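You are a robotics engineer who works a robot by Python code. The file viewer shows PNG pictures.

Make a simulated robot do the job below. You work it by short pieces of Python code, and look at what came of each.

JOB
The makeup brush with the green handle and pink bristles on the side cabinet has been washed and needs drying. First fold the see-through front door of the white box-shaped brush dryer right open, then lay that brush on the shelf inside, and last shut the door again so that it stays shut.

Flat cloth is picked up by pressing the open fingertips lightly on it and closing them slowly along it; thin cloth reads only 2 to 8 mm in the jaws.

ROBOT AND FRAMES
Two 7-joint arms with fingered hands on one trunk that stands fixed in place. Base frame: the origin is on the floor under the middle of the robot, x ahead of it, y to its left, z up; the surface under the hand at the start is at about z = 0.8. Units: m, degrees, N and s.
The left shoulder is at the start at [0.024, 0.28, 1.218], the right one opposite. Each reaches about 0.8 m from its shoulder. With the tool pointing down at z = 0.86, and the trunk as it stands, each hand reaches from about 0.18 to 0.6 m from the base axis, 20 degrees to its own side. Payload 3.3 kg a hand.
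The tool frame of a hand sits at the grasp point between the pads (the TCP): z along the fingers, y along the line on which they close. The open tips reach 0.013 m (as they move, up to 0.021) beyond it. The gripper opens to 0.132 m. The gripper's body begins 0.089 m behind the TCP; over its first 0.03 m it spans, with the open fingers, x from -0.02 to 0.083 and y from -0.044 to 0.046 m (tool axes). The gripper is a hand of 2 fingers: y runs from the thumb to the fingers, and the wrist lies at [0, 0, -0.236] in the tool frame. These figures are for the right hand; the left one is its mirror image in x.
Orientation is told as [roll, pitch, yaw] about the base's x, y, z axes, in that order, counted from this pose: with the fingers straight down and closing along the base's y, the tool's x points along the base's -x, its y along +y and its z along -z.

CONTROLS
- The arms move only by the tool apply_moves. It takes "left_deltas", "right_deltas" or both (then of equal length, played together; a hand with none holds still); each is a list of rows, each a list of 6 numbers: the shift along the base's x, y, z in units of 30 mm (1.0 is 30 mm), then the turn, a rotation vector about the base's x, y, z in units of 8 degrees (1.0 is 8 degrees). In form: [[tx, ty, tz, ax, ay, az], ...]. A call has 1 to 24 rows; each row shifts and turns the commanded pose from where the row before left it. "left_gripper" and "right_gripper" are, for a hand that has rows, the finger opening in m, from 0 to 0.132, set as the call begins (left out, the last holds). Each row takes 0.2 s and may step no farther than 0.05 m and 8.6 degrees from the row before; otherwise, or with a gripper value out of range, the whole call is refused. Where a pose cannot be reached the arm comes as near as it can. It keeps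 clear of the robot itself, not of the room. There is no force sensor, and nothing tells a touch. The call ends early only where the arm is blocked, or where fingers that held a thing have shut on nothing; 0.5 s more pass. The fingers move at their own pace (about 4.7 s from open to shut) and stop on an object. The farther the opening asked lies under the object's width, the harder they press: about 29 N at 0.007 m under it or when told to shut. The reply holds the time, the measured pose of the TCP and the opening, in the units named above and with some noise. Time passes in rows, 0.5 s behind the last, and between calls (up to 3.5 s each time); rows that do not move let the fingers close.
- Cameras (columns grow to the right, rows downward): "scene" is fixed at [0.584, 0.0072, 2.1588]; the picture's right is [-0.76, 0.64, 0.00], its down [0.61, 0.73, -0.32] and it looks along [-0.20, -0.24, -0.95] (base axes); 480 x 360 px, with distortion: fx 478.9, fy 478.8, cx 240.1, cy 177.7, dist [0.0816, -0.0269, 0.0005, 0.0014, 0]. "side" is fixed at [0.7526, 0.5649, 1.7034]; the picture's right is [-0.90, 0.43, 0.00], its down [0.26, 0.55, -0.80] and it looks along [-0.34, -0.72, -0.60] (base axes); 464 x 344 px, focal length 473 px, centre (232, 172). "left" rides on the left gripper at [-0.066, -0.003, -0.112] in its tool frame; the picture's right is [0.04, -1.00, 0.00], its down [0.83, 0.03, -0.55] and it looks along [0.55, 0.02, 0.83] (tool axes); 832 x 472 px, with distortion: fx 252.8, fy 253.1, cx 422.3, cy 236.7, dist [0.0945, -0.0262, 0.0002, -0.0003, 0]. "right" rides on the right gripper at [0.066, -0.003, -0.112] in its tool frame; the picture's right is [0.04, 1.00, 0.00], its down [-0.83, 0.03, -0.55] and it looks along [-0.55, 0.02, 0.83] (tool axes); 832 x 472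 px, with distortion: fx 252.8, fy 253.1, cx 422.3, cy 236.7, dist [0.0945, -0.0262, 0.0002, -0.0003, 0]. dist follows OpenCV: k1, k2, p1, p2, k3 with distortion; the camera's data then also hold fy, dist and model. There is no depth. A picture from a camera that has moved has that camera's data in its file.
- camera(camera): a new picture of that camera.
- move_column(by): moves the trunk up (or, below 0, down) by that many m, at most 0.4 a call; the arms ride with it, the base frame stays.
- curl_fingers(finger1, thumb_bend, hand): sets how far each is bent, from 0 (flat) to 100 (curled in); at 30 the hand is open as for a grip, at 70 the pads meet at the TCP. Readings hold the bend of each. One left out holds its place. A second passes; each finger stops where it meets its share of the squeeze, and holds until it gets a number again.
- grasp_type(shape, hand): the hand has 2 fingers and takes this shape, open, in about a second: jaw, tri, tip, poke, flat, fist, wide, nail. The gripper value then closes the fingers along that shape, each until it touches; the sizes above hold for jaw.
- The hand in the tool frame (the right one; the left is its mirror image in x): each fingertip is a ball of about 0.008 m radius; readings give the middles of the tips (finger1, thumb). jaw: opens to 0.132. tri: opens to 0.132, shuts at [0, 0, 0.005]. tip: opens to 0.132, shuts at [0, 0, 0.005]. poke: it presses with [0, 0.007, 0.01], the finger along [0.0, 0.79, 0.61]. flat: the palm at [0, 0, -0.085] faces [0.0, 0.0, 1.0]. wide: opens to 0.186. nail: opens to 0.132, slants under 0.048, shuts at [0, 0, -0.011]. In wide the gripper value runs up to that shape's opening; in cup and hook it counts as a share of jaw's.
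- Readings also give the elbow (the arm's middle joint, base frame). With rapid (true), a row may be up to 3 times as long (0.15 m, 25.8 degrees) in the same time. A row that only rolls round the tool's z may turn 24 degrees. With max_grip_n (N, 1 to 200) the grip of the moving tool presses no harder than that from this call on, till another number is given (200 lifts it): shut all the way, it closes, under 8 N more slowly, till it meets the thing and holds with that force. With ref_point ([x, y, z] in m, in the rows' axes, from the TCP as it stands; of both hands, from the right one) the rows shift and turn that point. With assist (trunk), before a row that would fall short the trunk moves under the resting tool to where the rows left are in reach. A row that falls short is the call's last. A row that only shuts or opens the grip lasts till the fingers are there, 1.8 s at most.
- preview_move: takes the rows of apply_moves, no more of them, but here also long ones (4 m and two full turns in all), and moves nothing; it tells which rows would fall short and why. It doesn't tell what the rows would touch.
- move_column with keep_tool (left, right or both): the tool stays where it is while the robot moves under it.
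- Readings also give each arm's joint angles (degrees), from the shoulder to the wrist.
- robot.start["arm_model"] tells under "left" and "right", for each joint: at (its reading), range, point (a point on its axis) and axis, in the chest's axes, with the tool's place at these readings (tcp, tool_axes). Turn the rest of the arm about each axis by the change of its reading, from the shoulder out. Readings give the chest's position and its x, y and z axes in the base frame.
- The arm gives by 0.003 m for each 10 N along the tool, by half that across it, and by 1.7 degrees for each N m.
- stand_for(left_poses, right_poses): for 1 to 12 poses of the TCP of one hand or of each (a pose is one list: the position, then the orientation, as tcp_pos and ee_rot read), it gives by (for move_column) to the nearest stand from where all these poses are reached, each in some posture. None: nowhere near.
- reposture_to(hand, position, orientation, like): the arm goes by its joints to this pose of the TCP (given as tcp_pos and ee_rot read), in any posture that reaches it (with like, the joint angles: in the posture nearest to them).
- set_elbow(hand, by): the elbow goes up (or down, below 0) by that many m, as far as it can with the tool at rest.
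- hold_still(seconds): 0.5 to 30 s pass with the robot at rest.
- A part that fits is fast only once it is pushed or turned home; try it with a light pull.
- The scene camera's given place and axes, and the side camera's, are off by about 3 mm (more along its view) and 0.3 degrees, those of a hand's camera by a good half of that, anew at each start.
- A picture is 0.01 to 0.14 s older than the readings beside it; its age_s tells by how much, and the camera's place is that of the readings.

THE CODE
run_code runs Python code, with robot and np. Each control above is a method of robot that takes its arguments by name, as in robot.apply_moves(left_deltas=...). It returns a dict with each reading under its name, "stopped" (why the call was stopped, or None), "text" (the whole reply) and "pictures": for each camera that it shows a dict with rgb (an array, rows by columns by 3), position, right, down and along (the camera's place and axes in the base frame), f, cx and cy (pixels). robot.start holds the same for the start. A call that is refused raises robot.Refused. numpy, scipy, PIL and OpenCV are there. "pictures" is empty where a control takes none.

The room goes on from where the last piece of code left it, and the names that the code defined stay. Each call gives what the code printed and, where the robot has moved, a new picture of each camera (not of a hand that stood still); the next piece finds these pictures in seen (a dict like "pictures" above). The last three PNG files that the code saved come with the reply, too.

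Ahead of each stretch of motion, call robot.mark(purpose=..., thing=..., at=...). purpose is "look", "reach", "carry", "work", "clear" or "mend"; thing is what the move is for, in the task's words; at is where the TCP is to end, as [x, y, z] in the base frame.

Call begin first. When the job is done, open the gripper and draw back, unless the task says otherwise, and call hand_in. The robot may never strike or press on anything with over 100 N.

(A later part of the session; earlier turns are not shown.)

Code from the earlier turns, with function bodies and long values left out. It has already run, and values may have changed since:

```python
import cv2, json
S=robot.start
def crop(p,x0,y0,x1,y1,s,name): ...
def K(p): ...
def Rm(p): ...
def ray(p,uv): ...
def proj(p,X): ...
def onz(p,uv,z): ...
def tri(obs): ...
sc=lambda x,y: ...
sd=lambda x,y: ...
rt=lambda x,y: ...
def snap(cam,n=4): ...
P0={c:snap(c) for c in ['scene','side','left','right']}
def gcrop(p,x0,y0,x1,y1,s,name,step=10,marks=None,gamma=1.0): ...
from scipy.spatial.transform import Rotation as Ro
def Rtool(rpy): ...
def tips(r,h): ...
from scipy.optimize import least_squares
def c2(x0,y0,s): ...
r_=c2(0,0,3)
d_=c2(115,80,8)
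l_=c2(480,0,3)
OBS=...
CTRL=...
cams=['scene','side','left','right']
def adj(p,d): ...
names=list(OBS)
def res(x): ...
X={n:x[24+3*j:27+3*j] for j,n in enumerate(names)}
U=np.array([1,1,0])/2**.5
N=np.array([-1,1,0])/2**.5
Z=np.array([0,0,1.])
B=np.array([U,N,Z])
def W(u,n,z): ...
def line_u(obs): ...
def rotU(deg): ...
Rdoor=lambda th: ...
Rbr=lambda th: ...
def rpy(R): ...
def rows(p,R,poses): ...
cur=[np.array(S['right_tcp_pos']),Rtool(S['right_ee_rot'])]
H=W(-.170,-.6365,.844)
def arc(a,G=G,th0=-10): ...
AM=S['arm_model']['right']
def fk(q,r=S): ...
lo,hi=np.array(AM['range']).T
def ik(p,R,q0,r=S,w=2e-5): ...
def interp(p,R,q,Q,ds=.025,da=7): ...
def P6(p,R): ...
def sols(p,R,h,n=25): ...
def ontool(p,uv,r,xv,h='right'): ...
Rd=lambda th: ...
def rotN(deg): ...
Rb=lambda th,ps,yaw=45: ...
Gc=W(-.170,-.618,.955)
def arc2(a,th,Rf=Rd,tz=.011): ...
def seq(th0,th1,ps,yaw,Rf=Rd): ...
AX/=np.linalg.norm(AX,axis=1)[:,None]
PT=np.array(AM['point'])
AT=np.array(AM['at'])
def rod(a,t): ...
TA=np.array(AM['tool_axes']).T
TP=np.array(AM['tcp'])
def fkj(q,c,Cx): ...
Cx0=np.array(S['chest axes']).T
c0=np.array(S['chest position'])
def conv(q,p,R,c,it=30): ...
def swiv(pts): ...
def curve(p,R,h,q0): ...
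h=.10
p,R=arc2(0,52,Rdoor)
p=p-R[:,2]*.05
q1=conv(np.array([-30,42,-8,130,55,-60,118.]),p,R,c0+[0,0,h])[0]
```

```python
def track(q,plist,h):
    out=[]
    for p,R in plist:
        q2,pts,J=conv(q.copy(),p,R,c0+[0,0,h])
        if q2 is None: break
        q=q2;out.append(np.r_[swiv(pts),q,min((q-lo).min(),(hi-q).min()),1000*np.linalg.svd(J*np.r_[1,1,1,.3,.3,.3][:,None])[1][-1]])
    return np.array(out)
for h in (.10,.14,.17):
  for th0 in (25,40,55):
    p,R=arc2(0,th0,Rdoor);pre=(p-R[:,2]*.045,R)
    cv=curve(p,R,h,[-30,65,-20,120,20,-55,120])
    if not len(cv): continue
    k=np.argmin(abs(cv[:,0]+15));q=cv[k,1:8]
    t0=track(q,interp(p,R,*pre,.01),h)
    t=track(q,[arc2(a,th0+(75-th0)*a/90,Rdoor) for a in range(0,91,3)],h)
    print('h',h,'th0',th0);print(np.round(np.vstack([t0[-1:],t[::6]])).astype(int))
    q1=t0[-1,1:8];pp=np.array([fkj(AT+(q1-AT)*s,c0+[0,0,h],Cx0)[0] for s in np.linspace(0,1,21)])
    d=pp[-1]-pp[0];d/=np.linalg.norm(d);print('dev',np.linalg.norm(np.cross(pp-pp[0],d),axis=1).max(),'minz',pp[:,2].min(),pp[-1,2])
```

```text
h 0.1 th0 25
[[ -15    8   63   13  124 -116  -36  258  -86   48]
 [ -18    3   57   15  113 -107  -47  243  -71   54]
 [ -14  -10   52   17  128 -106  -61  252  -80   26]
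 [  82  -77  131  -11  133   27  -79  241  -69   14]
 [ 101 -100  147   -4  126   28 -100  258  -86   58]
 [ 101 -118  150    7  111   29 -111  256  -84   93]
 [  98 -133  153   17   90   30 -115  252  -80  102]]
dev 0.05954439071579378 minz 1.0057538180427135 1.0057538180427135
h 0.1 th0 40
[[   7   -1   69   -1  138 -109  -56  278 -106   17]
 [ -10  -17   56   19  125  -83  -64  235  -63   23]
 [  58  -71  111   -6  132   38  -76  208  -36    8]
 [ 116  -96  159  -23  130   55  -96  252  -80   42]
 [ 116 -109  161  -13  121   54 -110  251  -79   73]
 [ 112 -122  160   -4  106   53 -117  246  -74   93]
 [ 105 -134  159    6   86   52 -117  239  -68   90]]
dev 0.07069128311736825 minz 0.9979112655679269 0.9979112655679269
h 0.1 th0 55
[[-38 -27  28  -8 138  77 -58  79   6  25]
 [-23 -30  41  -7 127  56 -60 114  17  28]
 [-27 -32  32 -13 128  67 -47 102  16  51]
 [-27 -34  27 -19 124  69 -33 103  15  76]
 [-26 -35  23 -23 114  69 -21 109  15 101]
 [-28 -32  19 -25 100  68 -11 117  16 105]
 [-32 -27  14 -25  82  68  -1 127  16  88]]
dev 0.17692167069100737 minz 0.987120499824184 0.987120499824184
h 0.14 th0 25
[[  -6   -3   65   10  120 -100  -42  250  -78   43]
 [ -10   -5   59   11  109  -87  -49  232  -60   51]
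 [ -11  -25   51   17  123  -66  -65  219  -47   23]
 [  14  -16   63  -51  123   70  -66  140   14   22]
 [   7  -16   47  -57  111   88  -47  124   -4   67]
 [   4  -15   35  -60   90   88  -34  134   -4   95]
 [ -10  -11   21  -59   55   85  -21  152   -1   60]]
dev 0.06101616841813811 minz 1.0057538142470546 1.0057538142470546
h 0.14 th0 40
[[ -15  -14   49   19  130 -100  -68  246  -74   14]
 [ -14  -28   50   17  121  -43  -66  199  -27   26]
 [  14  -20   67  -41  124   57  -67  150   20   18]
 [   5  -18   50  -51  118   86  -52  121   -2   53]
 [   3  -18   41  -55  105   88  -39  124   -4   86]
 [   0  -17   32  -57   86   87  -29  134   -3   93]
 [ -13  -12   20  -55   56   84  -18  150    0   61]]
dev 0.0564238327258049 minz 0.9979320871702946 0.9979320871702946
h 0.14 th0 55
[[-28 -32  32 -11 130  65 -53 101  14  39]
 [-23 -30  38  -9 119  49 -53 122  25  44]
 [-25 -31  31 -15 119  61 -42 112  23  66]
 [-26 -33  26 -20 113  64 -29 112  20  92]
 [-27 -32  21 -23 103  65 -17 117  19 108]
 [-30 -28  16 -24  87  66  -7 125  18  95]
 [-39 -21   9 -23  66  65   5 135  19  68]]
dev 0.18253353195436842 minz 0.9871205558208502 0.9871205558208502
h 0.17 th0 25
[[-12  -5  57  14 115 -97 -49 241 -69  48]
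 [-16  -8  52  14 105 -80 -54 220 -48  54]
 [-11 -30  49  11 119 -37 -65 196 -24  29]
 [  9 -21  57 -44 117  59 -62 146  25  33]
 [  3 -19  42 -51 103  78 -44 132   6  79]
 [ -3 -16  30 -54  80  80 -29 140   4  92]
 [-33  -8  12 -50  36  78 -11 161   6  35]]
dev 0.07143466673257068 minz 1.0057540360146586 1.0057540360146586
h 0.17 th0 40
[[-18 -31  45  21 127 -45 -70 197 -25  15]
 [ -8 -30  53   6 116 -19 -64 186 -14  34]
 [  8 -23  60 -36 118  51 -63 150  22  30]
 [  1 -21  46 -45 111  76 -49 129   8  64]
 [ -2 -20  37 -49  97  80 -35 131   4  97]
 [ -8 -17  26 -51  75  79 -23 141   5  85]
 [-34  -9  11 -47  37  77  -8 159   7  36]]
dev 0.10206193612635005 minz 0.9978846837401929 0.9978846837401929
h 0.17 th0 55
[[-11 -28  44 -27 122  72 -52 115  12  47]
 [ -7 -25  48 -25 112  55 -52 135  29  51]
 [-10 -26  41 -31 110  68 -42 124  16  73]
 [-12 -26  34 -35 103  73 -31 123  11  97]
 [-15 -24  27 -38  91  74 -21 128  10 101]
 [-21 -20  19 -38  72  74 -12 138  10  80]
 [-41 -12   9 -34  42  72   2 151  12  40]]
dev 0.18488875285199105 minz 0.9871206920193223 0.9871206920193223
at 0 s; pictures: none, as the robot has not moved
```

```python
pg,Rg=arc2(0,55,Rdoor);pre=pg-Rg[:,2]*.04+Z*.012
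robot.mark(purpose='reach',thing='handle of the brush dryer door',at=[float(a) for a in pg])
def show(r):
    global last,cur
    last=r;cur=[np.array(r['right_tcp_pos']),Rtool(r['right_ee_rot'])]
    print('stopped',r['stopped'],'| t',r['clock'],'| tcp unz',B@cur[0],'rpy',r['right_ee_rot'],'w',r['right_width'],'bend',r['right_bend'])
    print('  tips',r['right_fingertips'],'q',r['right_joint angles'],'elbow',r['right_elbow'],'chest',r['chest position'])
r=robot.move_column(by=.14);show(r);print(r['chest axes'])
h=r['chest position'][2]-c0[2]
cv=curve(pre,Rg,h,[-30,38,-9,125,49,-53,122]);print(np.round(cv[(cv[:,-1]>-5)&(cv[:,2]>-5)]).astype(int))
```

```text
stopped None | t 2.2 | tcp unz [-0.0631 -0.5167  1.2554] rpy [0.1, 0.1, 0.0] w 0.1322 bend [30.0, 30.0]
  tips [[0.0003, 0.0738, 0.0047], [0.0, -0.0748, 0.0046]] q [-12.4, 143.2, 18.0, 111.3, -63.7, 45.9, 47.7] elbow [0.098, -0.4472, 1.5843] chest [0.0046, -0.0018, 1.357]
[[1.0, 0.0, -0.005], [0.0, 1.0, 0.0022], [0.005, -0.0022, 1.0]]
[[ -8 -24  49 -31 130  86 -57 103  -4 -49 116  -2]
 [-22 -30  38 -16 131  73 -55 101  -7 -46 114  11]
 [-38 -32  25  -3 131  58 -54  98  -9 -41 112  13]
 [-53 -30  12   8 132  43 -53  94 -10 -34 110  12]
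 [-69 -27  -2  20 132  27 -52  90  -9 -28 109  12]]
at 2 s; pictures: scene, right, left, side
```

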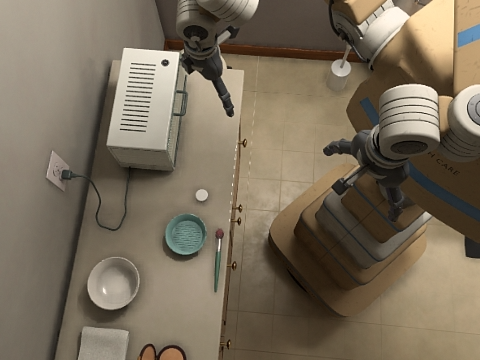

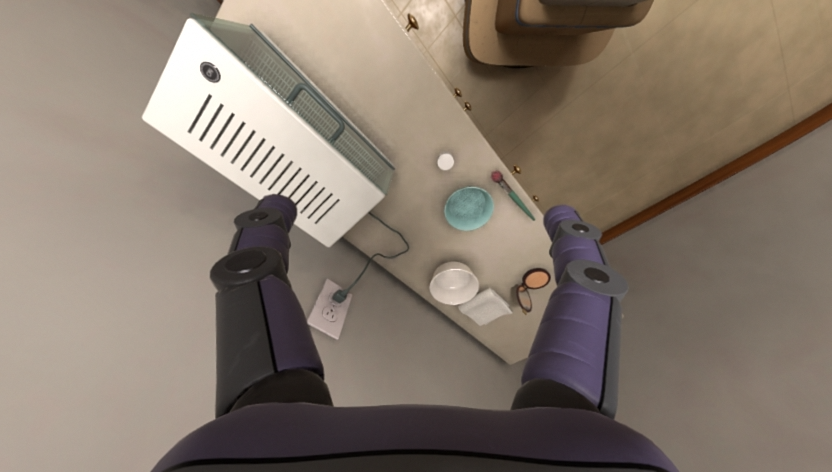

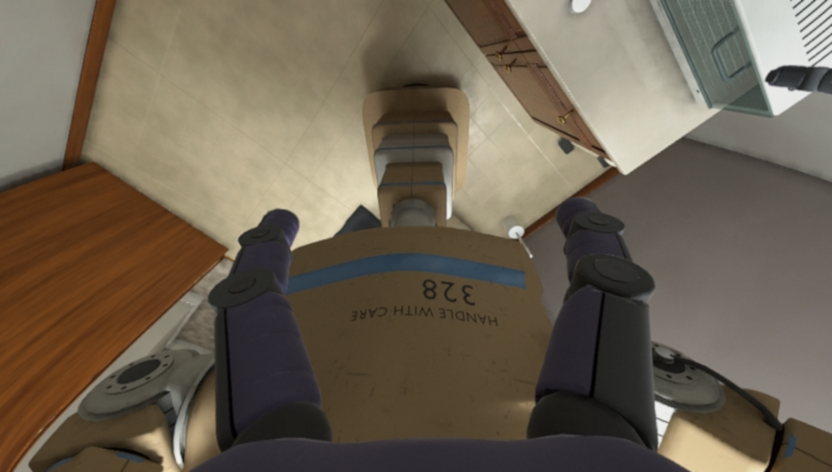

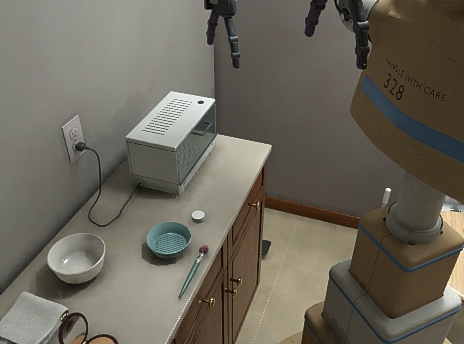

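```python
P1={c:snap(c) for c in cams};S1=last
Cx0=np.array(last['chest axes']).T;c0=np.array(last['chest position']);h=0
qn=np.array(last['right_joint angles'])
HP=np.array([[0,.074,.005],[0,-.074,.005],[.083,0,-.1],[0,.046,-.089],[0,-.046,-.089],[0,0,-.236]])
for th,back,up in ((55,.04,.012),(55,.035,0),(52,.035,0)):
  Rg=Rdoor(th);pre=pg-Rg[:,2]*back+Z*up
  cv=curve(pre,Rg,0,[-30,38,-9,125,49,-53,122]);print(np.round(cv[(cv[:,-1]>-5)&(cv[:,2]>-5)]).astype(int))
  q1=cv[np.argmin(abs(cv[:,0]+25)),1:8]
  pp=[]
  for s in np.linspace(0,1,21):
    a,Q,pts,_=fkj(qn+(q1-qn)*s,c0,Cx0);pp.append(a);w=(a+HP@Q.T)@B.T
    if s>.69:print(round(s,2),B@a,w[0],w[1])
  pp=np.array(pp);d=pp[-1]-pp[0];d/=np.linalg.norm(d);print('dev',np.linalg.norm(np.cross(pp-pp[0],d),axis=1).max())
```

```text
[[ -8 -24  50 -31 129  85 -58 105  -4 -49 117  -1]
 [-22 -30  39 -16 130  72 -56 102  -7 -46 114  12]
 [-37 -32  26  -3 131  57 -54  99  -9 -41 112  13]
 [-53 -31  12   9 131  42 -53  95 -10 -34 110  13]
 [-69 -27  -1  20 131  27 -52  90  -9 -28 109  13]]
0.7 [ 0.0145 -0.6542  1.1932] [-0.0082 -0.6859  1.2563] [ 0.044  -0.63    1.1296]
0.75 [-0.0176 -0.6618  1.1737] [-0.0534 -0.6967  1.2285] [ 0.0238 -0.6353  1.1181]
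0.8 [-0.0519 -0.6629  1.1473] [-0.0998 -0.698   1.1917] [ 0.0003 -0.6367  1.1016]
0.85 [-0.0864 -0.6557  1.1147] [-0.1448 -0.6878  1.1473] [-0.025 -0.633  1.08 ]
0.9 [-0.119  -0.6392  1.0774] [-0.1856 -0.6649  1.0976] [-0.0505 -0.6228  1.054 ]
0.95 [-0.1475 -0.6127  1.0372] [-0.2194 -0.6289  1.0452] [-0.0747 -0.6055  1.0247]
1.0 [-0.17   -0.5762  0.9963] [-0.244  -0.5803  0.9934] [-0.096  -0.5803  0.9934]
dev 0.18130188869222894
[[ -5 -25  51 -32 126  79 -57 114  -4 -50 117   5]
 [-19 -31  40 -17 126  67 -55 110  -7 -46 115  17]
 [-35 -32  27  -4 127  53 -53 105  -9 -41 112  17]
 [-51 -31  13   8 127  39 -51  99 -10 -35 110  17]
 [-68 -27  -1  20 128  25 -49  93  -9 -29 109  16]]
0.7 [ 0.0119 -0.659   1.1686] [-0.0095 -0.6951  1.2297] [ 0.0401 -0.6302  1.1063]
0.75 [-0.0183 -0.6655  1.1493] [-0.0531 -0.7042  1.2022] [ 0.0221 -0.6349  1.0951]
0.8 [-0.0511 -0.6657  1.1239] [-0.0982 -0.7039  1.1666] [ 0.0006 -0.6362  1.0796]
0.85 [-0.0845 -0.6581  1.0931] [-0.1424 -0.6925  1.1242] [-0.0234 -0.6329  1.0596]
0.9 [-0.1168 -0.6418  1.058 ] [-0.1831 -0.6689  1.077 ] [-0.0484 -0.6238  1.0355]
0.95 [-0.1459 -0.6158  1.0201] [-0.2177 -0.6327  1.0275] [-0.0731 -0.6078  1.0081]
1.0 [-0.17   -0.5803  0.9814] [-0.244  -0.5844  0.9785] [-0.096  -0.5844  0.9785]
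dev 0.1820221006782442
[[  9 -15  63 -48 126  84 -65 123   0 -53 121   0]
 [ -3 -25  55 -30 127  75 -63 119  -3 -51 119   9]
 [-18 -31  43 -15 128  63 -60 113  -7 -47 116  16]
 [-34 -32  29  -2 128  51 -58 107  -9 -42 113  16]
 [-51 -30  14  10 128  38 -57 100  -9 -36 110  16]
 [-68 -25   0  21 129  25 -55  93  -8 -29 108  15]]
0.7 [ 0.0099 -0.6625  1.167 ] [-0.0103 -0.6999  1.2278] [ 0.0368 -0.6325  1.1047]
0.75 [-0.0201 -0.6684  1.1479] [-0.0541 -0.7084  1.2004] [ 0.0193 -0.6367  1.0937]
0.8 [-0.0526 -0.6681  1.1228] [-0.0993 -0.7073  1.165 ] [-0.0017 -0.6375  1.0784]
0.85 [-0.0858 -0.66    1.0924] [-0.1435 -0.6952  1.1231] [-0.025  -0.6339  1.0589]
0.9 [-0.1177 -0.6432  1.0579] [-0.1839 -0.6709  1.0765] [-0.0495 -0.6246  1.0354]
0.95 [-0.1463 -0.617   1.0207] [-0.2182 -0.6341  1.0278] [-0.0737 -0.6086  1.0086]
1.0 [-0.17   -0.5814  0.9829] [-0.244  -0.5853  0.9798] [-0.096  -0.5853  0.9798]
dev 0.18321377236370698
at 2 s; pictures: none, as the robot has not moved
```

```python
Rg=Rdoor(55);pre=pg-Rg[:,2]*.04+Z*.008
r=robot.reposture_to(hand='right',position=[float(a) for a in pre],orientation=[float(a) for a in rpy(Rg)],like=[-31,37,-14,130,68,-55,103]);show(r)
```

```text
stopped None | t 6.3 | tcp unz [-0.1693 -0.577   0.9918] rpy [0.4, 55.0, 135.3] w 0.1323 bend [30.0, 30.0]
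  tips [[0.0003, 0.0738, 0.0047], [0.0, -0.0748, 0.0046]] q [-30.3, 35.6, -14.2, 130.0, 69.8, -55.0, 100.0] elbow [-0.0782, -0.4427, 1.1382] chest [0.0029, -0.0028, 1.3573]
at 6 s; pictures: scene, right, side
```

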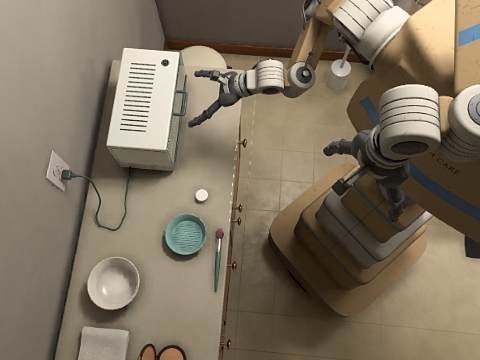

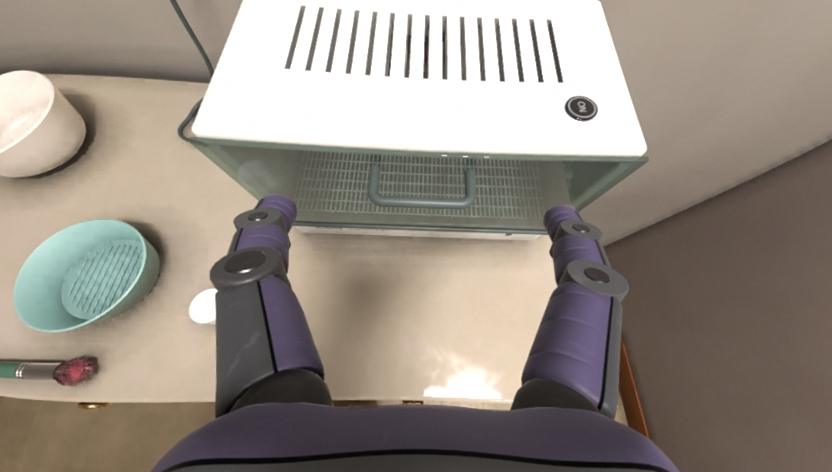

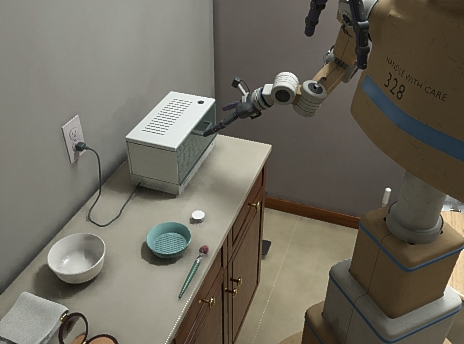

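```python
P2={c:snap(c) for c in cams};S2=last
gcrop(P2['right'],270,60,610,250,4,'a.png',step=20,marks=proj(P2['right'],[X[n] for n in names]))
gcrop(P1['left'],640,0,832,130,6,'b.png',marks=proj(P1['left'],[X[n] for n in names]))
gcrop(P1['right'],180,10,410,230,5,'c.png',marks=proj(P1['right'],[X[n] for n in names]))
```

```text
at 6 s; pictures: a.png, b.png, c.png
```

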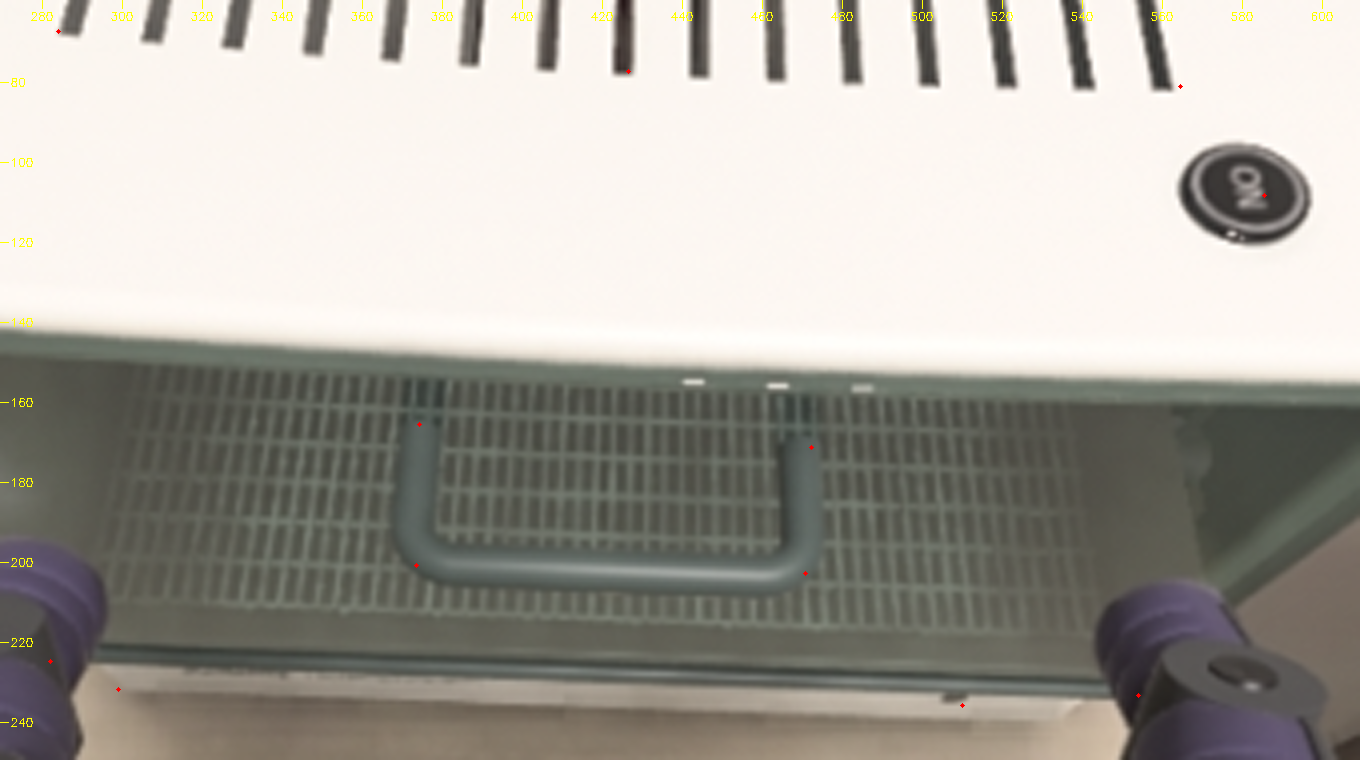

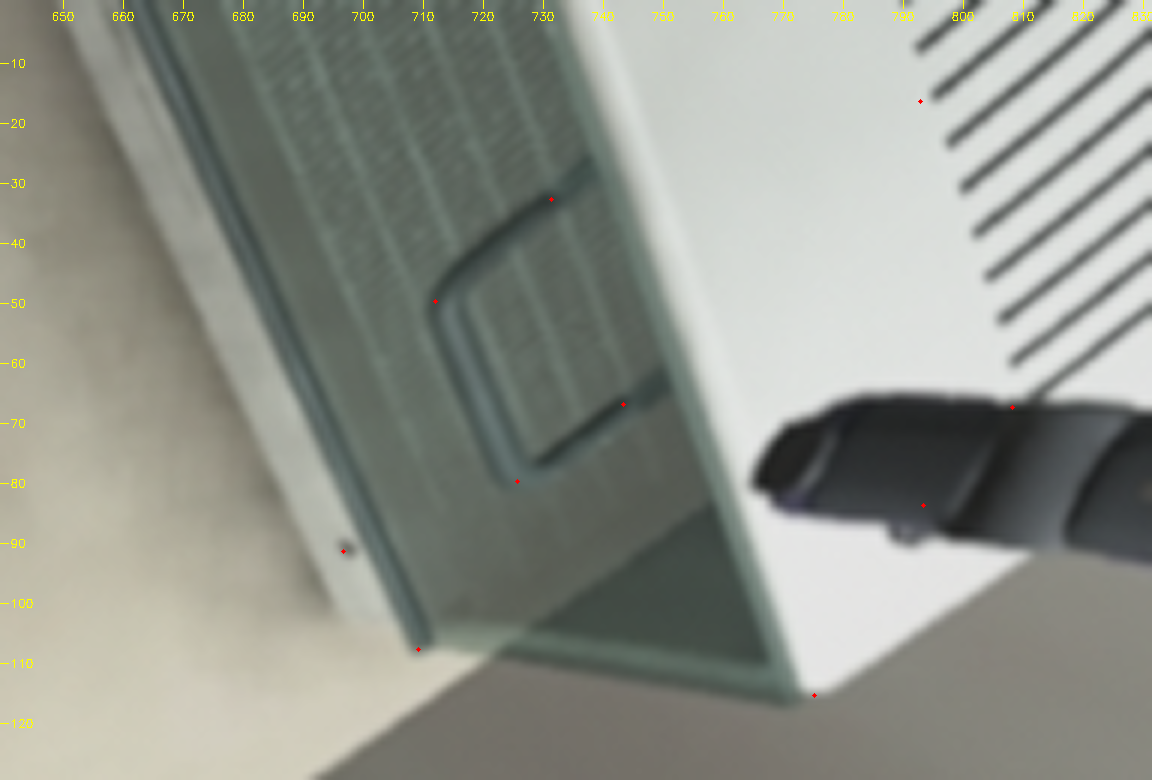

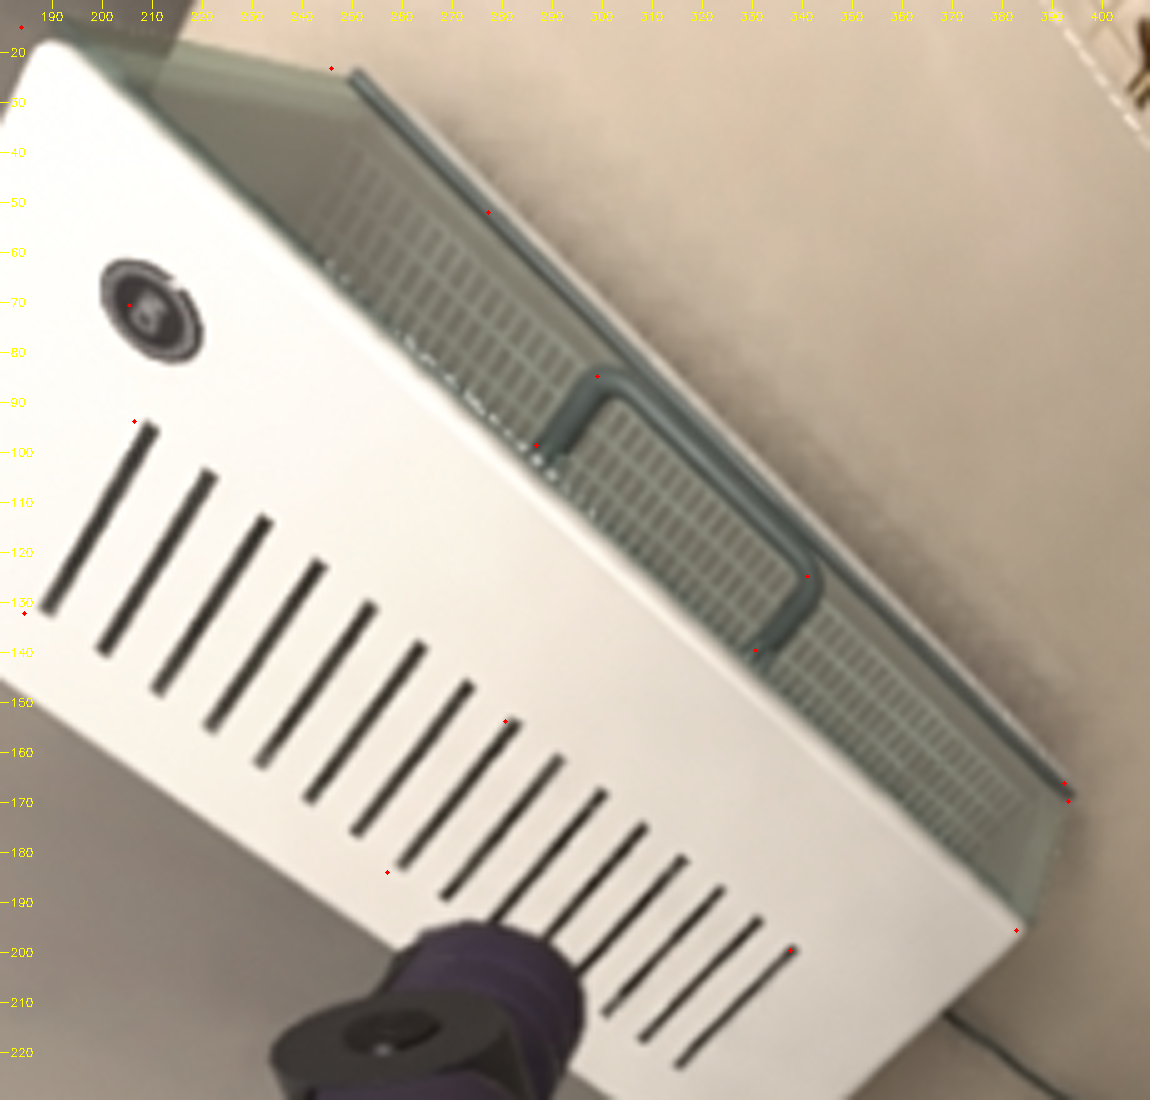

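```python
a_=c2(270,60,4);b_=c2(640,0,6);c_=c2(180,10,5)
V={'scene':(P0['scene'],'scene'),'side':(P0['side'],'side'),'left':(P0['left'],'left'),'right':(P0['right'],'right'),'r1':(P1['right'],'right'),'l1':(P1['left'],'left'),'r2':(P2['right'],'right')}
add={'button':dict(r2=a_(1246,190),r1=c_(150,312)),
'slot1f':dict(r2=a_(1163,90),r1=c_(152,424)),'slot1b':dict(r1=c_(45,613)),
'slot8f':dict(r2=a_(623,75),r1=c_(516,719),l1=b_(932,98)),'slot8b':dict(r1=c_(400,868)),
'slot15f':dict(r2=a_(71,36),r1=c_(794,946)),
'hingeN':dict(r1=c_(1073,798)),'hingeF':dict(r1=c_(352,73),l1=b_(424,652)),
'led':dict(r2=a_(955,697),l1=b_(346,548)),
'hrootN':dict(r2=a_(421,425),r1=c_(763,652),l1=b_(556,200)),'hrootF':dict(r2=a_(800,444),r1=c_(548,450),l1=b_(630,405)),
'hcornN':dict(r2=a_(425,557),r1=c_(809,581),l1=b_(447,305)),'hcornF':dict(r2=a_(792,567),r1=c_(606,379),l1=b_(520,472)),
'cap':dict(r1=(445.7,161)),'bristle':dict(r2=(76,371),r1=(497,176.5)),'ferr':dict(r2=(16,370))}
for n in add: OBS[n].update(add[n])
LINES={'hinge':[('right',r_(545,33)),('right',r_(1158,590)),('left',l_(776,8)),('left',l_(895,355)),('r2',a_(200,658)),('r2',a_(620,672)),('r2',a_(1050,687)),('l1',b_(170,60)),('l1',b_(420,640)),('r1',c_(356,77)),('r1',c_(1068,793)),('side',d_(521,842)),('side',d_(815,430))],
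'bar':[('right',r_(770,310)),('right',r_(900,422)),('left',l_(988,190)),('r2',a_(480,569)),('r2',a_(740,577)),('l1',b_(480,400)),('r1',c_(710,470)),('side',d_(742,390))],
'shelf':[('right',r_(545,88)),('right',r_(1125,600)),('left',l_(835,20)),('left',l_(892,190)),('r2',a_(230,603)),('r2',a_(640,620)),('r2',a_(1040,632)),('l1',b_(250,60)),('l1',b_(385,360)),('r1',c_(365,150))]}
def adjc(p,d):
    q=dict(p);M=Rm(p).T;q['position']=p['position']+M@d[:3];M=M@Ro.from_rotvec(d[3:]).as_matrix()
    q['right'],q['down'],q['along']=M.T;return q
def BA():
    global X,CV,MD,LN
    vs=list(V);ns=list(OBS);ls=list(LINES);o1=24+6*len(vs);o2=o1+3*len(ns)
    x0=np.concatenate([np.zeros(o1)]+[tri([(V[c][0],uv) for c,uv in OBS[n].items()])[0] for n in ns]+[line_u([(V[c][0],uv) for c,uv in LINES[l]])[0] for l in ls]+[[0]])
    def cs(x): return {v:adjc(V[v][0],x[6*cams.index(V[v][1]):][:6]+x[24+6*i:30+6*i]) for i,v in enumerate(vs)}
    def f(x):
        C=cs(x);r=[]
        for i in range(4):
            k=1 if i<2 else .6
            r+=list(x[6*i:6*i+3]/(np.array([.003,.003,.005])*k))+list(x[6*i+3:6*i+6]/np.radians(.3*k))
        for i in range(len(vs)): r+=list(x[24+6*i:27+6*i]/.0005)+list(x[27+6*i:30+6*i]/np.radians(.08))
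        sg=lambda c:.5 if V[c][1] in('scene','side') else .8
        for j,n in enumerate(ns):
            for c,uv in OBS[n].items(): r+=list((proj(C[c],x[o1+3*j:o1+3*j+3])[0]-uv)/sg(c))
        for j,l in enumerate(ls):
            n_,z_=x[o2+2*j:o2+2*j+2];p0=W(-.17,n_,z_);d=U+N*x[-1]
            for c,uv in LINES[l]:
                o,v=ray(C[c],uv);m=np.cross(d,p0-o);m/=np.linalg.norm(m);r.append(m@v*C[c]['f']/sg(c))
        for c,Y,uv in CTRL: r+=list((proj(C[c],Y)[0]-uv)/1.)
        return np.array(r)
    s=least_squares(f,x0,loss='soft_l1',x_scale=.001,max_nfev=40);x=s.x
    CV=cs(x);MD={c:x[6*i:6*i+6] for i,c in enumerate(cams)};X={n:x[o1+3*j:o1+3*j+3] for j,n in enumerate(ns)};LN={l:x[o2+2*j:o2+2*j+2] for j,l in enumerate(ls)}
    for c in cams: print(c,MD[c][:3],np.degrees(MD[c][3:]))
    for n in ns: print(n,B@X[n],round(max(np.abs(proj(CV[c],X[n])[0]-uv).max() for c,uv in OBS[n].items()),1))
    print(LN,np.degrees(x[-1]))
BA()
```

```text
scene [0.0019 0.0023 0.0014] [-0.5559  0.0551  0.0969]
side [ 0.0005  0.0004 -0.0028] [-0.0193  0.0249 -0.1179]
left [-0.0003 -0.0005  0.0006] [-0.0239 -0.0168 -0.0506]
right [ 0.0005  0.0011 -0.006 ] [-0.2035 -0.0848  0.0146]
button [-0.2787 -0.6741  0.9788] 0.5
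slot1f [-0.2688 -0.6992  0.9778] 0.1
slot1b [-0.2689 -0.7685  0.9774] 0.2
slot15f [-0.0698 -0.6993  0.9771] 0.4
slot8f [-0.1694 -0.6996  0.9772] 0.4
slot8b [-0.1688 -0.7684  0.9777] 0.3
tfb [-0.3175 -0.7974  0.9759] 0.1
tnf [-0.0232 -0.6398  0.9737] 1.0
tnb [-0.0221 -0.7972  0.9751] 0.1
tff [-0.3161 -0.6395  0.9772] 0.1
hingeN [-0.0193 -0.6349  0.8464] 1.0
hingeF [-0.3211 -0.6363  0.8458] 0.8
led [-0.2799 -0.6403  0.8258] 0.6
hrootN [-0.1342 -0.6364  0.9571] 0.8
hrootF [-0.2054 -0.6378  0.9541] 0.3
hcornN [-0.1371 -0.6085  0.9572] 1.7
hcornF [-0.2027 -0.6101  0.9563] 1.3
knob1 [-0.1695 -0.4411  0.7018] 0.9
knob2 [ 0.0072 -0.4406  0.5328] 0.4
knob3 [ 0.053  -0.4404  0.5335] 0.3
knob4 [ 0.2294 -0.4404  0.702 ] 0.1
cap [ 0.0496 -0.549   0.8178] 0.4
bristle [ 0.1574 -0.4869  0.809 ] 0.8
bend [ 0.3173 -0.4828  0.8067] 0.1
ferr [ 0.2082 -0.4854  0.8151] 0.7
corner [-0.3761 -0.46    0.8033] 0.3
botNF [-0.0197 -0.6427  0.8078] 0.5
{'hinge': array([-0.6332,  0.8517]), 'bar': array([-0.6068,  0.9572]), 'shelf': array([-0.6439,  0.8644])} 0.14768391423359298
at 6 s; pictures: none, as the robot has not moved
```

```python
def onplane(p,uv,i,val):
    o,v=ray(p,uv);o=B@o;v=B@v;return o+v*(val-o[i])/v[i]
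print('seam',onplane(CV['side'],d_(500,836),0,-.0225),'top seam',onplane(CV['side'],d_(480,572),0,-.0225),'rod end',onplane(CV['side'],d_(521,842),0,-.0195))
print('door top',onplane(CV['r2'],(648,159),1,-.637),onplane(CV['l1'],b_(797,705),1,-.637))
H=W(-.170,-.6365,.846);Gc=W(-.170,-.620,.956)
TH=lambda a:55+25*a/90
pg,Rg=arc2(0,55,Rdoor,.012)
sw=[arc2(a,TH(a),Rdoor,.012) for a in range(0,91,6)]
e=sw[-1];sw2=sw+[(e[0]-e[1][:,2]*.045,e[1])]
print(robot.preview_move(right_deltas=rows(*cur,sw2))['text'])
```

```text
seam [-0.0225 -0.6452  0.8452] top seam [-0.0225 -0.644   0.9621] rod end [-0.0195 -0.6352  0.8474]
door top [-0.32   -0.637   0.9722] [-0.318  -0.637   0.9727]
every row is in reach
right fingertips at the last pose, as now bent (base frame): [[0.162, -0.509, 0.839], [0.267, -0.404, 0.839]]
at 6 s; pictures: scene, side
```

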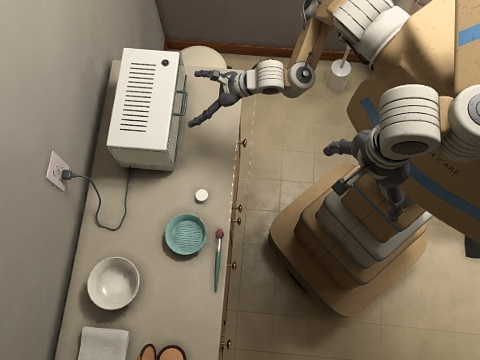

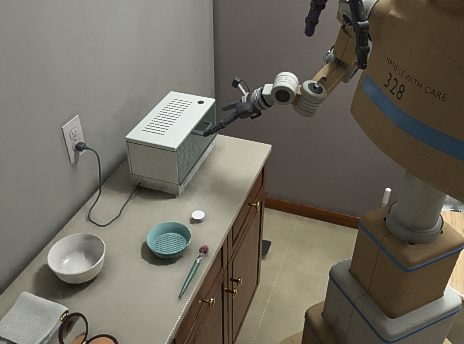

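```python
cmd=[pre.copy(),Rdoor(55)]
def go(pl,grip=None,**kw):
    global cmd
    rw=rows(*cmd,pl)
    if grip is not None: kw['right_gripper']=grip
    r=robot.apply_moves(right_deltas=rw,**kw);show(r)
    cmd=[pl[-1][0].copy(),pl[-1][1].copy()]
    print('  err mm',1000*B@(cur[0]-cmd[0]),'deg',B@np.degrees(Ro.from_matrix(cur[1]@cmd[1].T).as_rotvec()),'tips unz',(tips(r,'right')@B.T).tolist().__repr__() if 0 else np.round(tips(r,'right')@B.T,4).tolist())
    return r
r=go(interp(*cmd,pg,Rg,.008),.094)
P3={c:snap(c) for c in ('side','right','left')}
mk=np.vstack([tips(r,'right'),W(-.1342,-.620,.956),W(-.2054,-.620,.956)])
gcrop(P3['right'],270,100,610,300,4,'a.png',step=20,marks=proj(adjc(P3['right'],MD['right']),mk))
gcrop(P3['side'],180,90,260,160,12,'b.png',marks=proj(CV['side'],mk),gamma=.6)
gcrop(P3['left'],640,0,832,130,6,'c.png',marks=proj(adjc(P3['left'],MD['left']),mk))
```

```text
stopped None | t 8.0 | tcp unz [-0.1706 -0.609   0.9618] rpy [0.4, 55.0, 135.3] w 0.0929 bend [42.0, 42.0]
  tips [[0.0003, 0.055, 0.0047], [0.0002, -0.0569, 0.0044]] q [-29.3, 41.6, -12.9, 118.5, 52.5, -54.5, 123.3] elbow [-0.0645, -0.4674, 1.1496] chest [0.0031, -0.0032, 1.3573]
  err mm [-0.5542  1.2098 -1.0829] deg [-0.0006  0.2294 -0.0277] tips unz [[-0.2256, -0.613, 0.9596], [-0.1137, -0.6127, 0.9592]]
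at 8 s; pictures: scene, right, side, a.png, b.png, c.png
```

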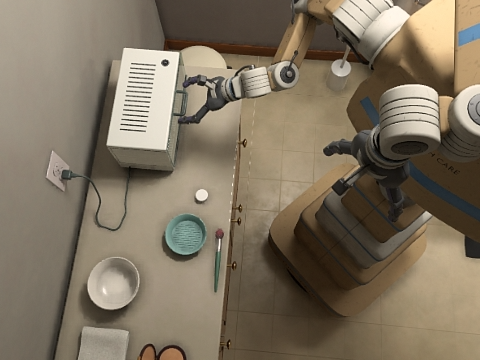

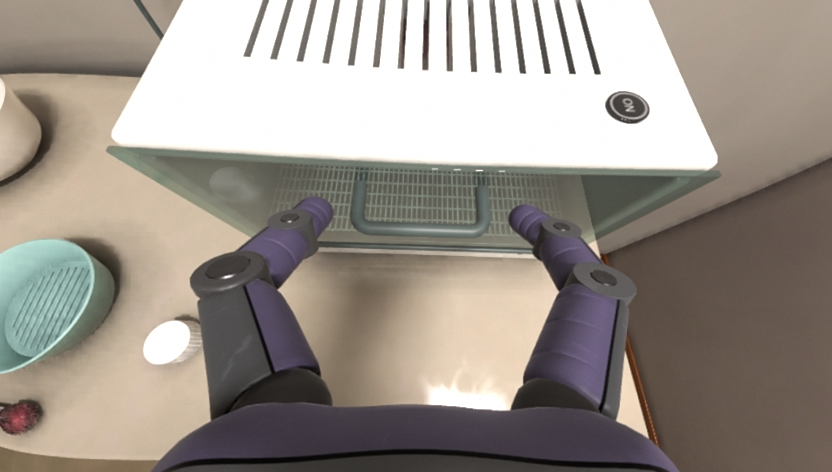

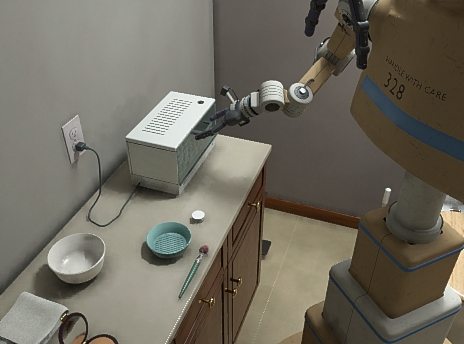

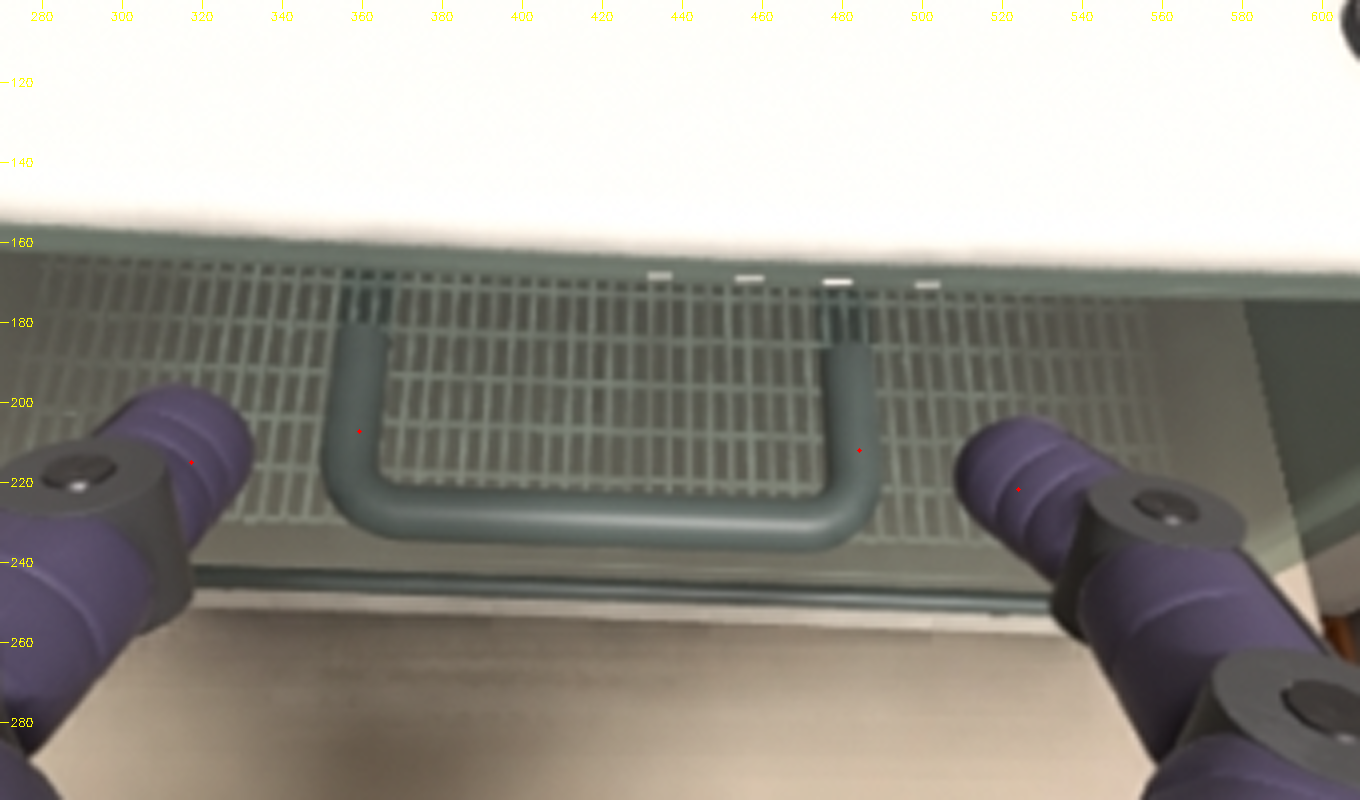

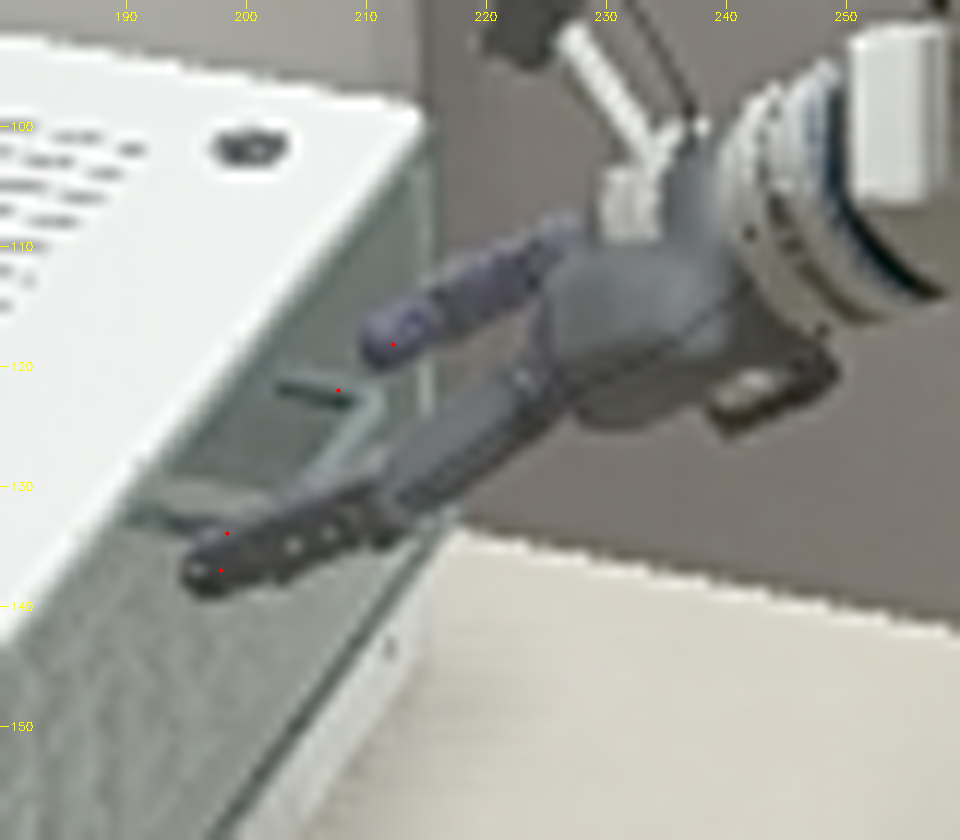

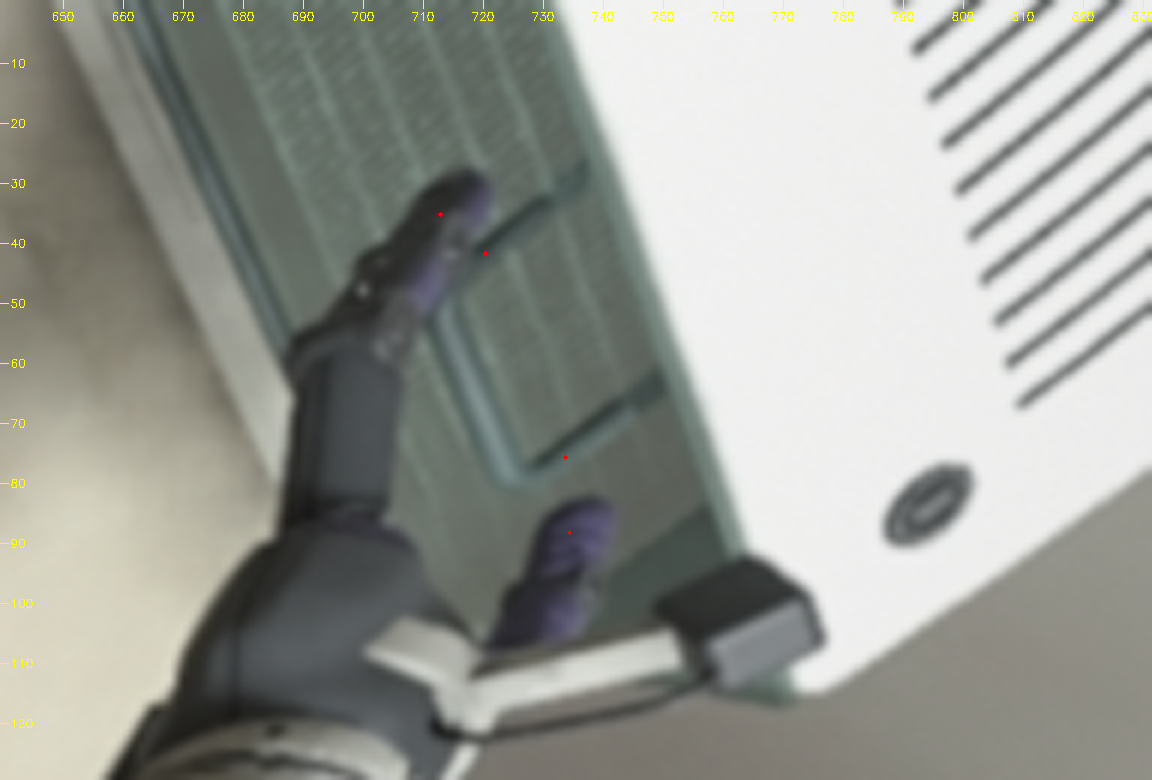

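```python
cmd=[cur[0].copy(),cmd[1]]
TZ=.004
pg,Rg=arc2(0,55,Rdoor,TZ)
robot.mark(purpose='reach',thing='handle of the brush dryer door',at=[float(a) for a in pg])
r=go(interp(*cmd,pg,Rg,.006),.086)
r=go([tuple(cmd)]*2,0.0,max_grip_n=15)
P3={c:snap(c) for c in ('side','right','left')}
mk=np.vstack([tips(r,'right'),W(-.1342,-.620,.956),W(-.2054,-.620,.956)])
gcrop(P3['right'],270,100,610,300,4,'a.png',step=20,marks=proj(adjc(P3['right'],MD['right']),mk))
gcrop(P3['side'],180,90,260,160,12,'b.png',marks=proj(CV['side'],mk),gamma=.6)
gcrop(P3['left'],640,0,832,130,6,'c.png',marks=proj(adjc(P3['left'],MD['left']),mk))
```

```text
stopped None | t 8.8 | tcp unz [-0.1683 -0.6177  0.9592] rpy [0.2, 55.0, 135.2] w 0.0843 bend [45.0, 45.0]
  tips [[-0.0001, 0.0486, 0.0063], [0.0, -0.0513, 0.0043]] q [-28.5, 42.1, -12.2, 116.9, 49.4, -54.6, 126.1] elbow [-0.0607, -0.4697, 1.1542] chest [0.0029, -0.0033, 1.3573]
  err mm [ 1.7086 -1.0051  0.9057] deg [-0.0002  0.1147  0.0362] tips unz [[-0.2169, -0.6229, 0.9556], [-0.117, -0.6212, 0.9566]]
stopped None | t 10.1 | tcp unz [-0.1686 -0.6177  0.9593] rpy [0.4, 55.0, 135.3] w 0.0705 bend [48.0, 49.0]
  tips [[-0.0002, 0.0442, 0.0039], [0.0004, -0.0442, 0.0051]] q [-28.6, 42.2, -12.1, 117.0, 49.2, -54.6, 126.2] elbow [-0.0615, -0.4709, 1.153] chest [0.002, -0.0033, 1.3578]
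  err mm [ 1.4257 -1.0051  1.0057] deg [-0.0006  0.2294 -0.0277] tips unz [[-0.2128, -0.6208, 0.9571], [-0.1244, -0.6222, 0.9565]]
at 10 s; pictures: scene, right, side, a.png, b.png, c.png
```

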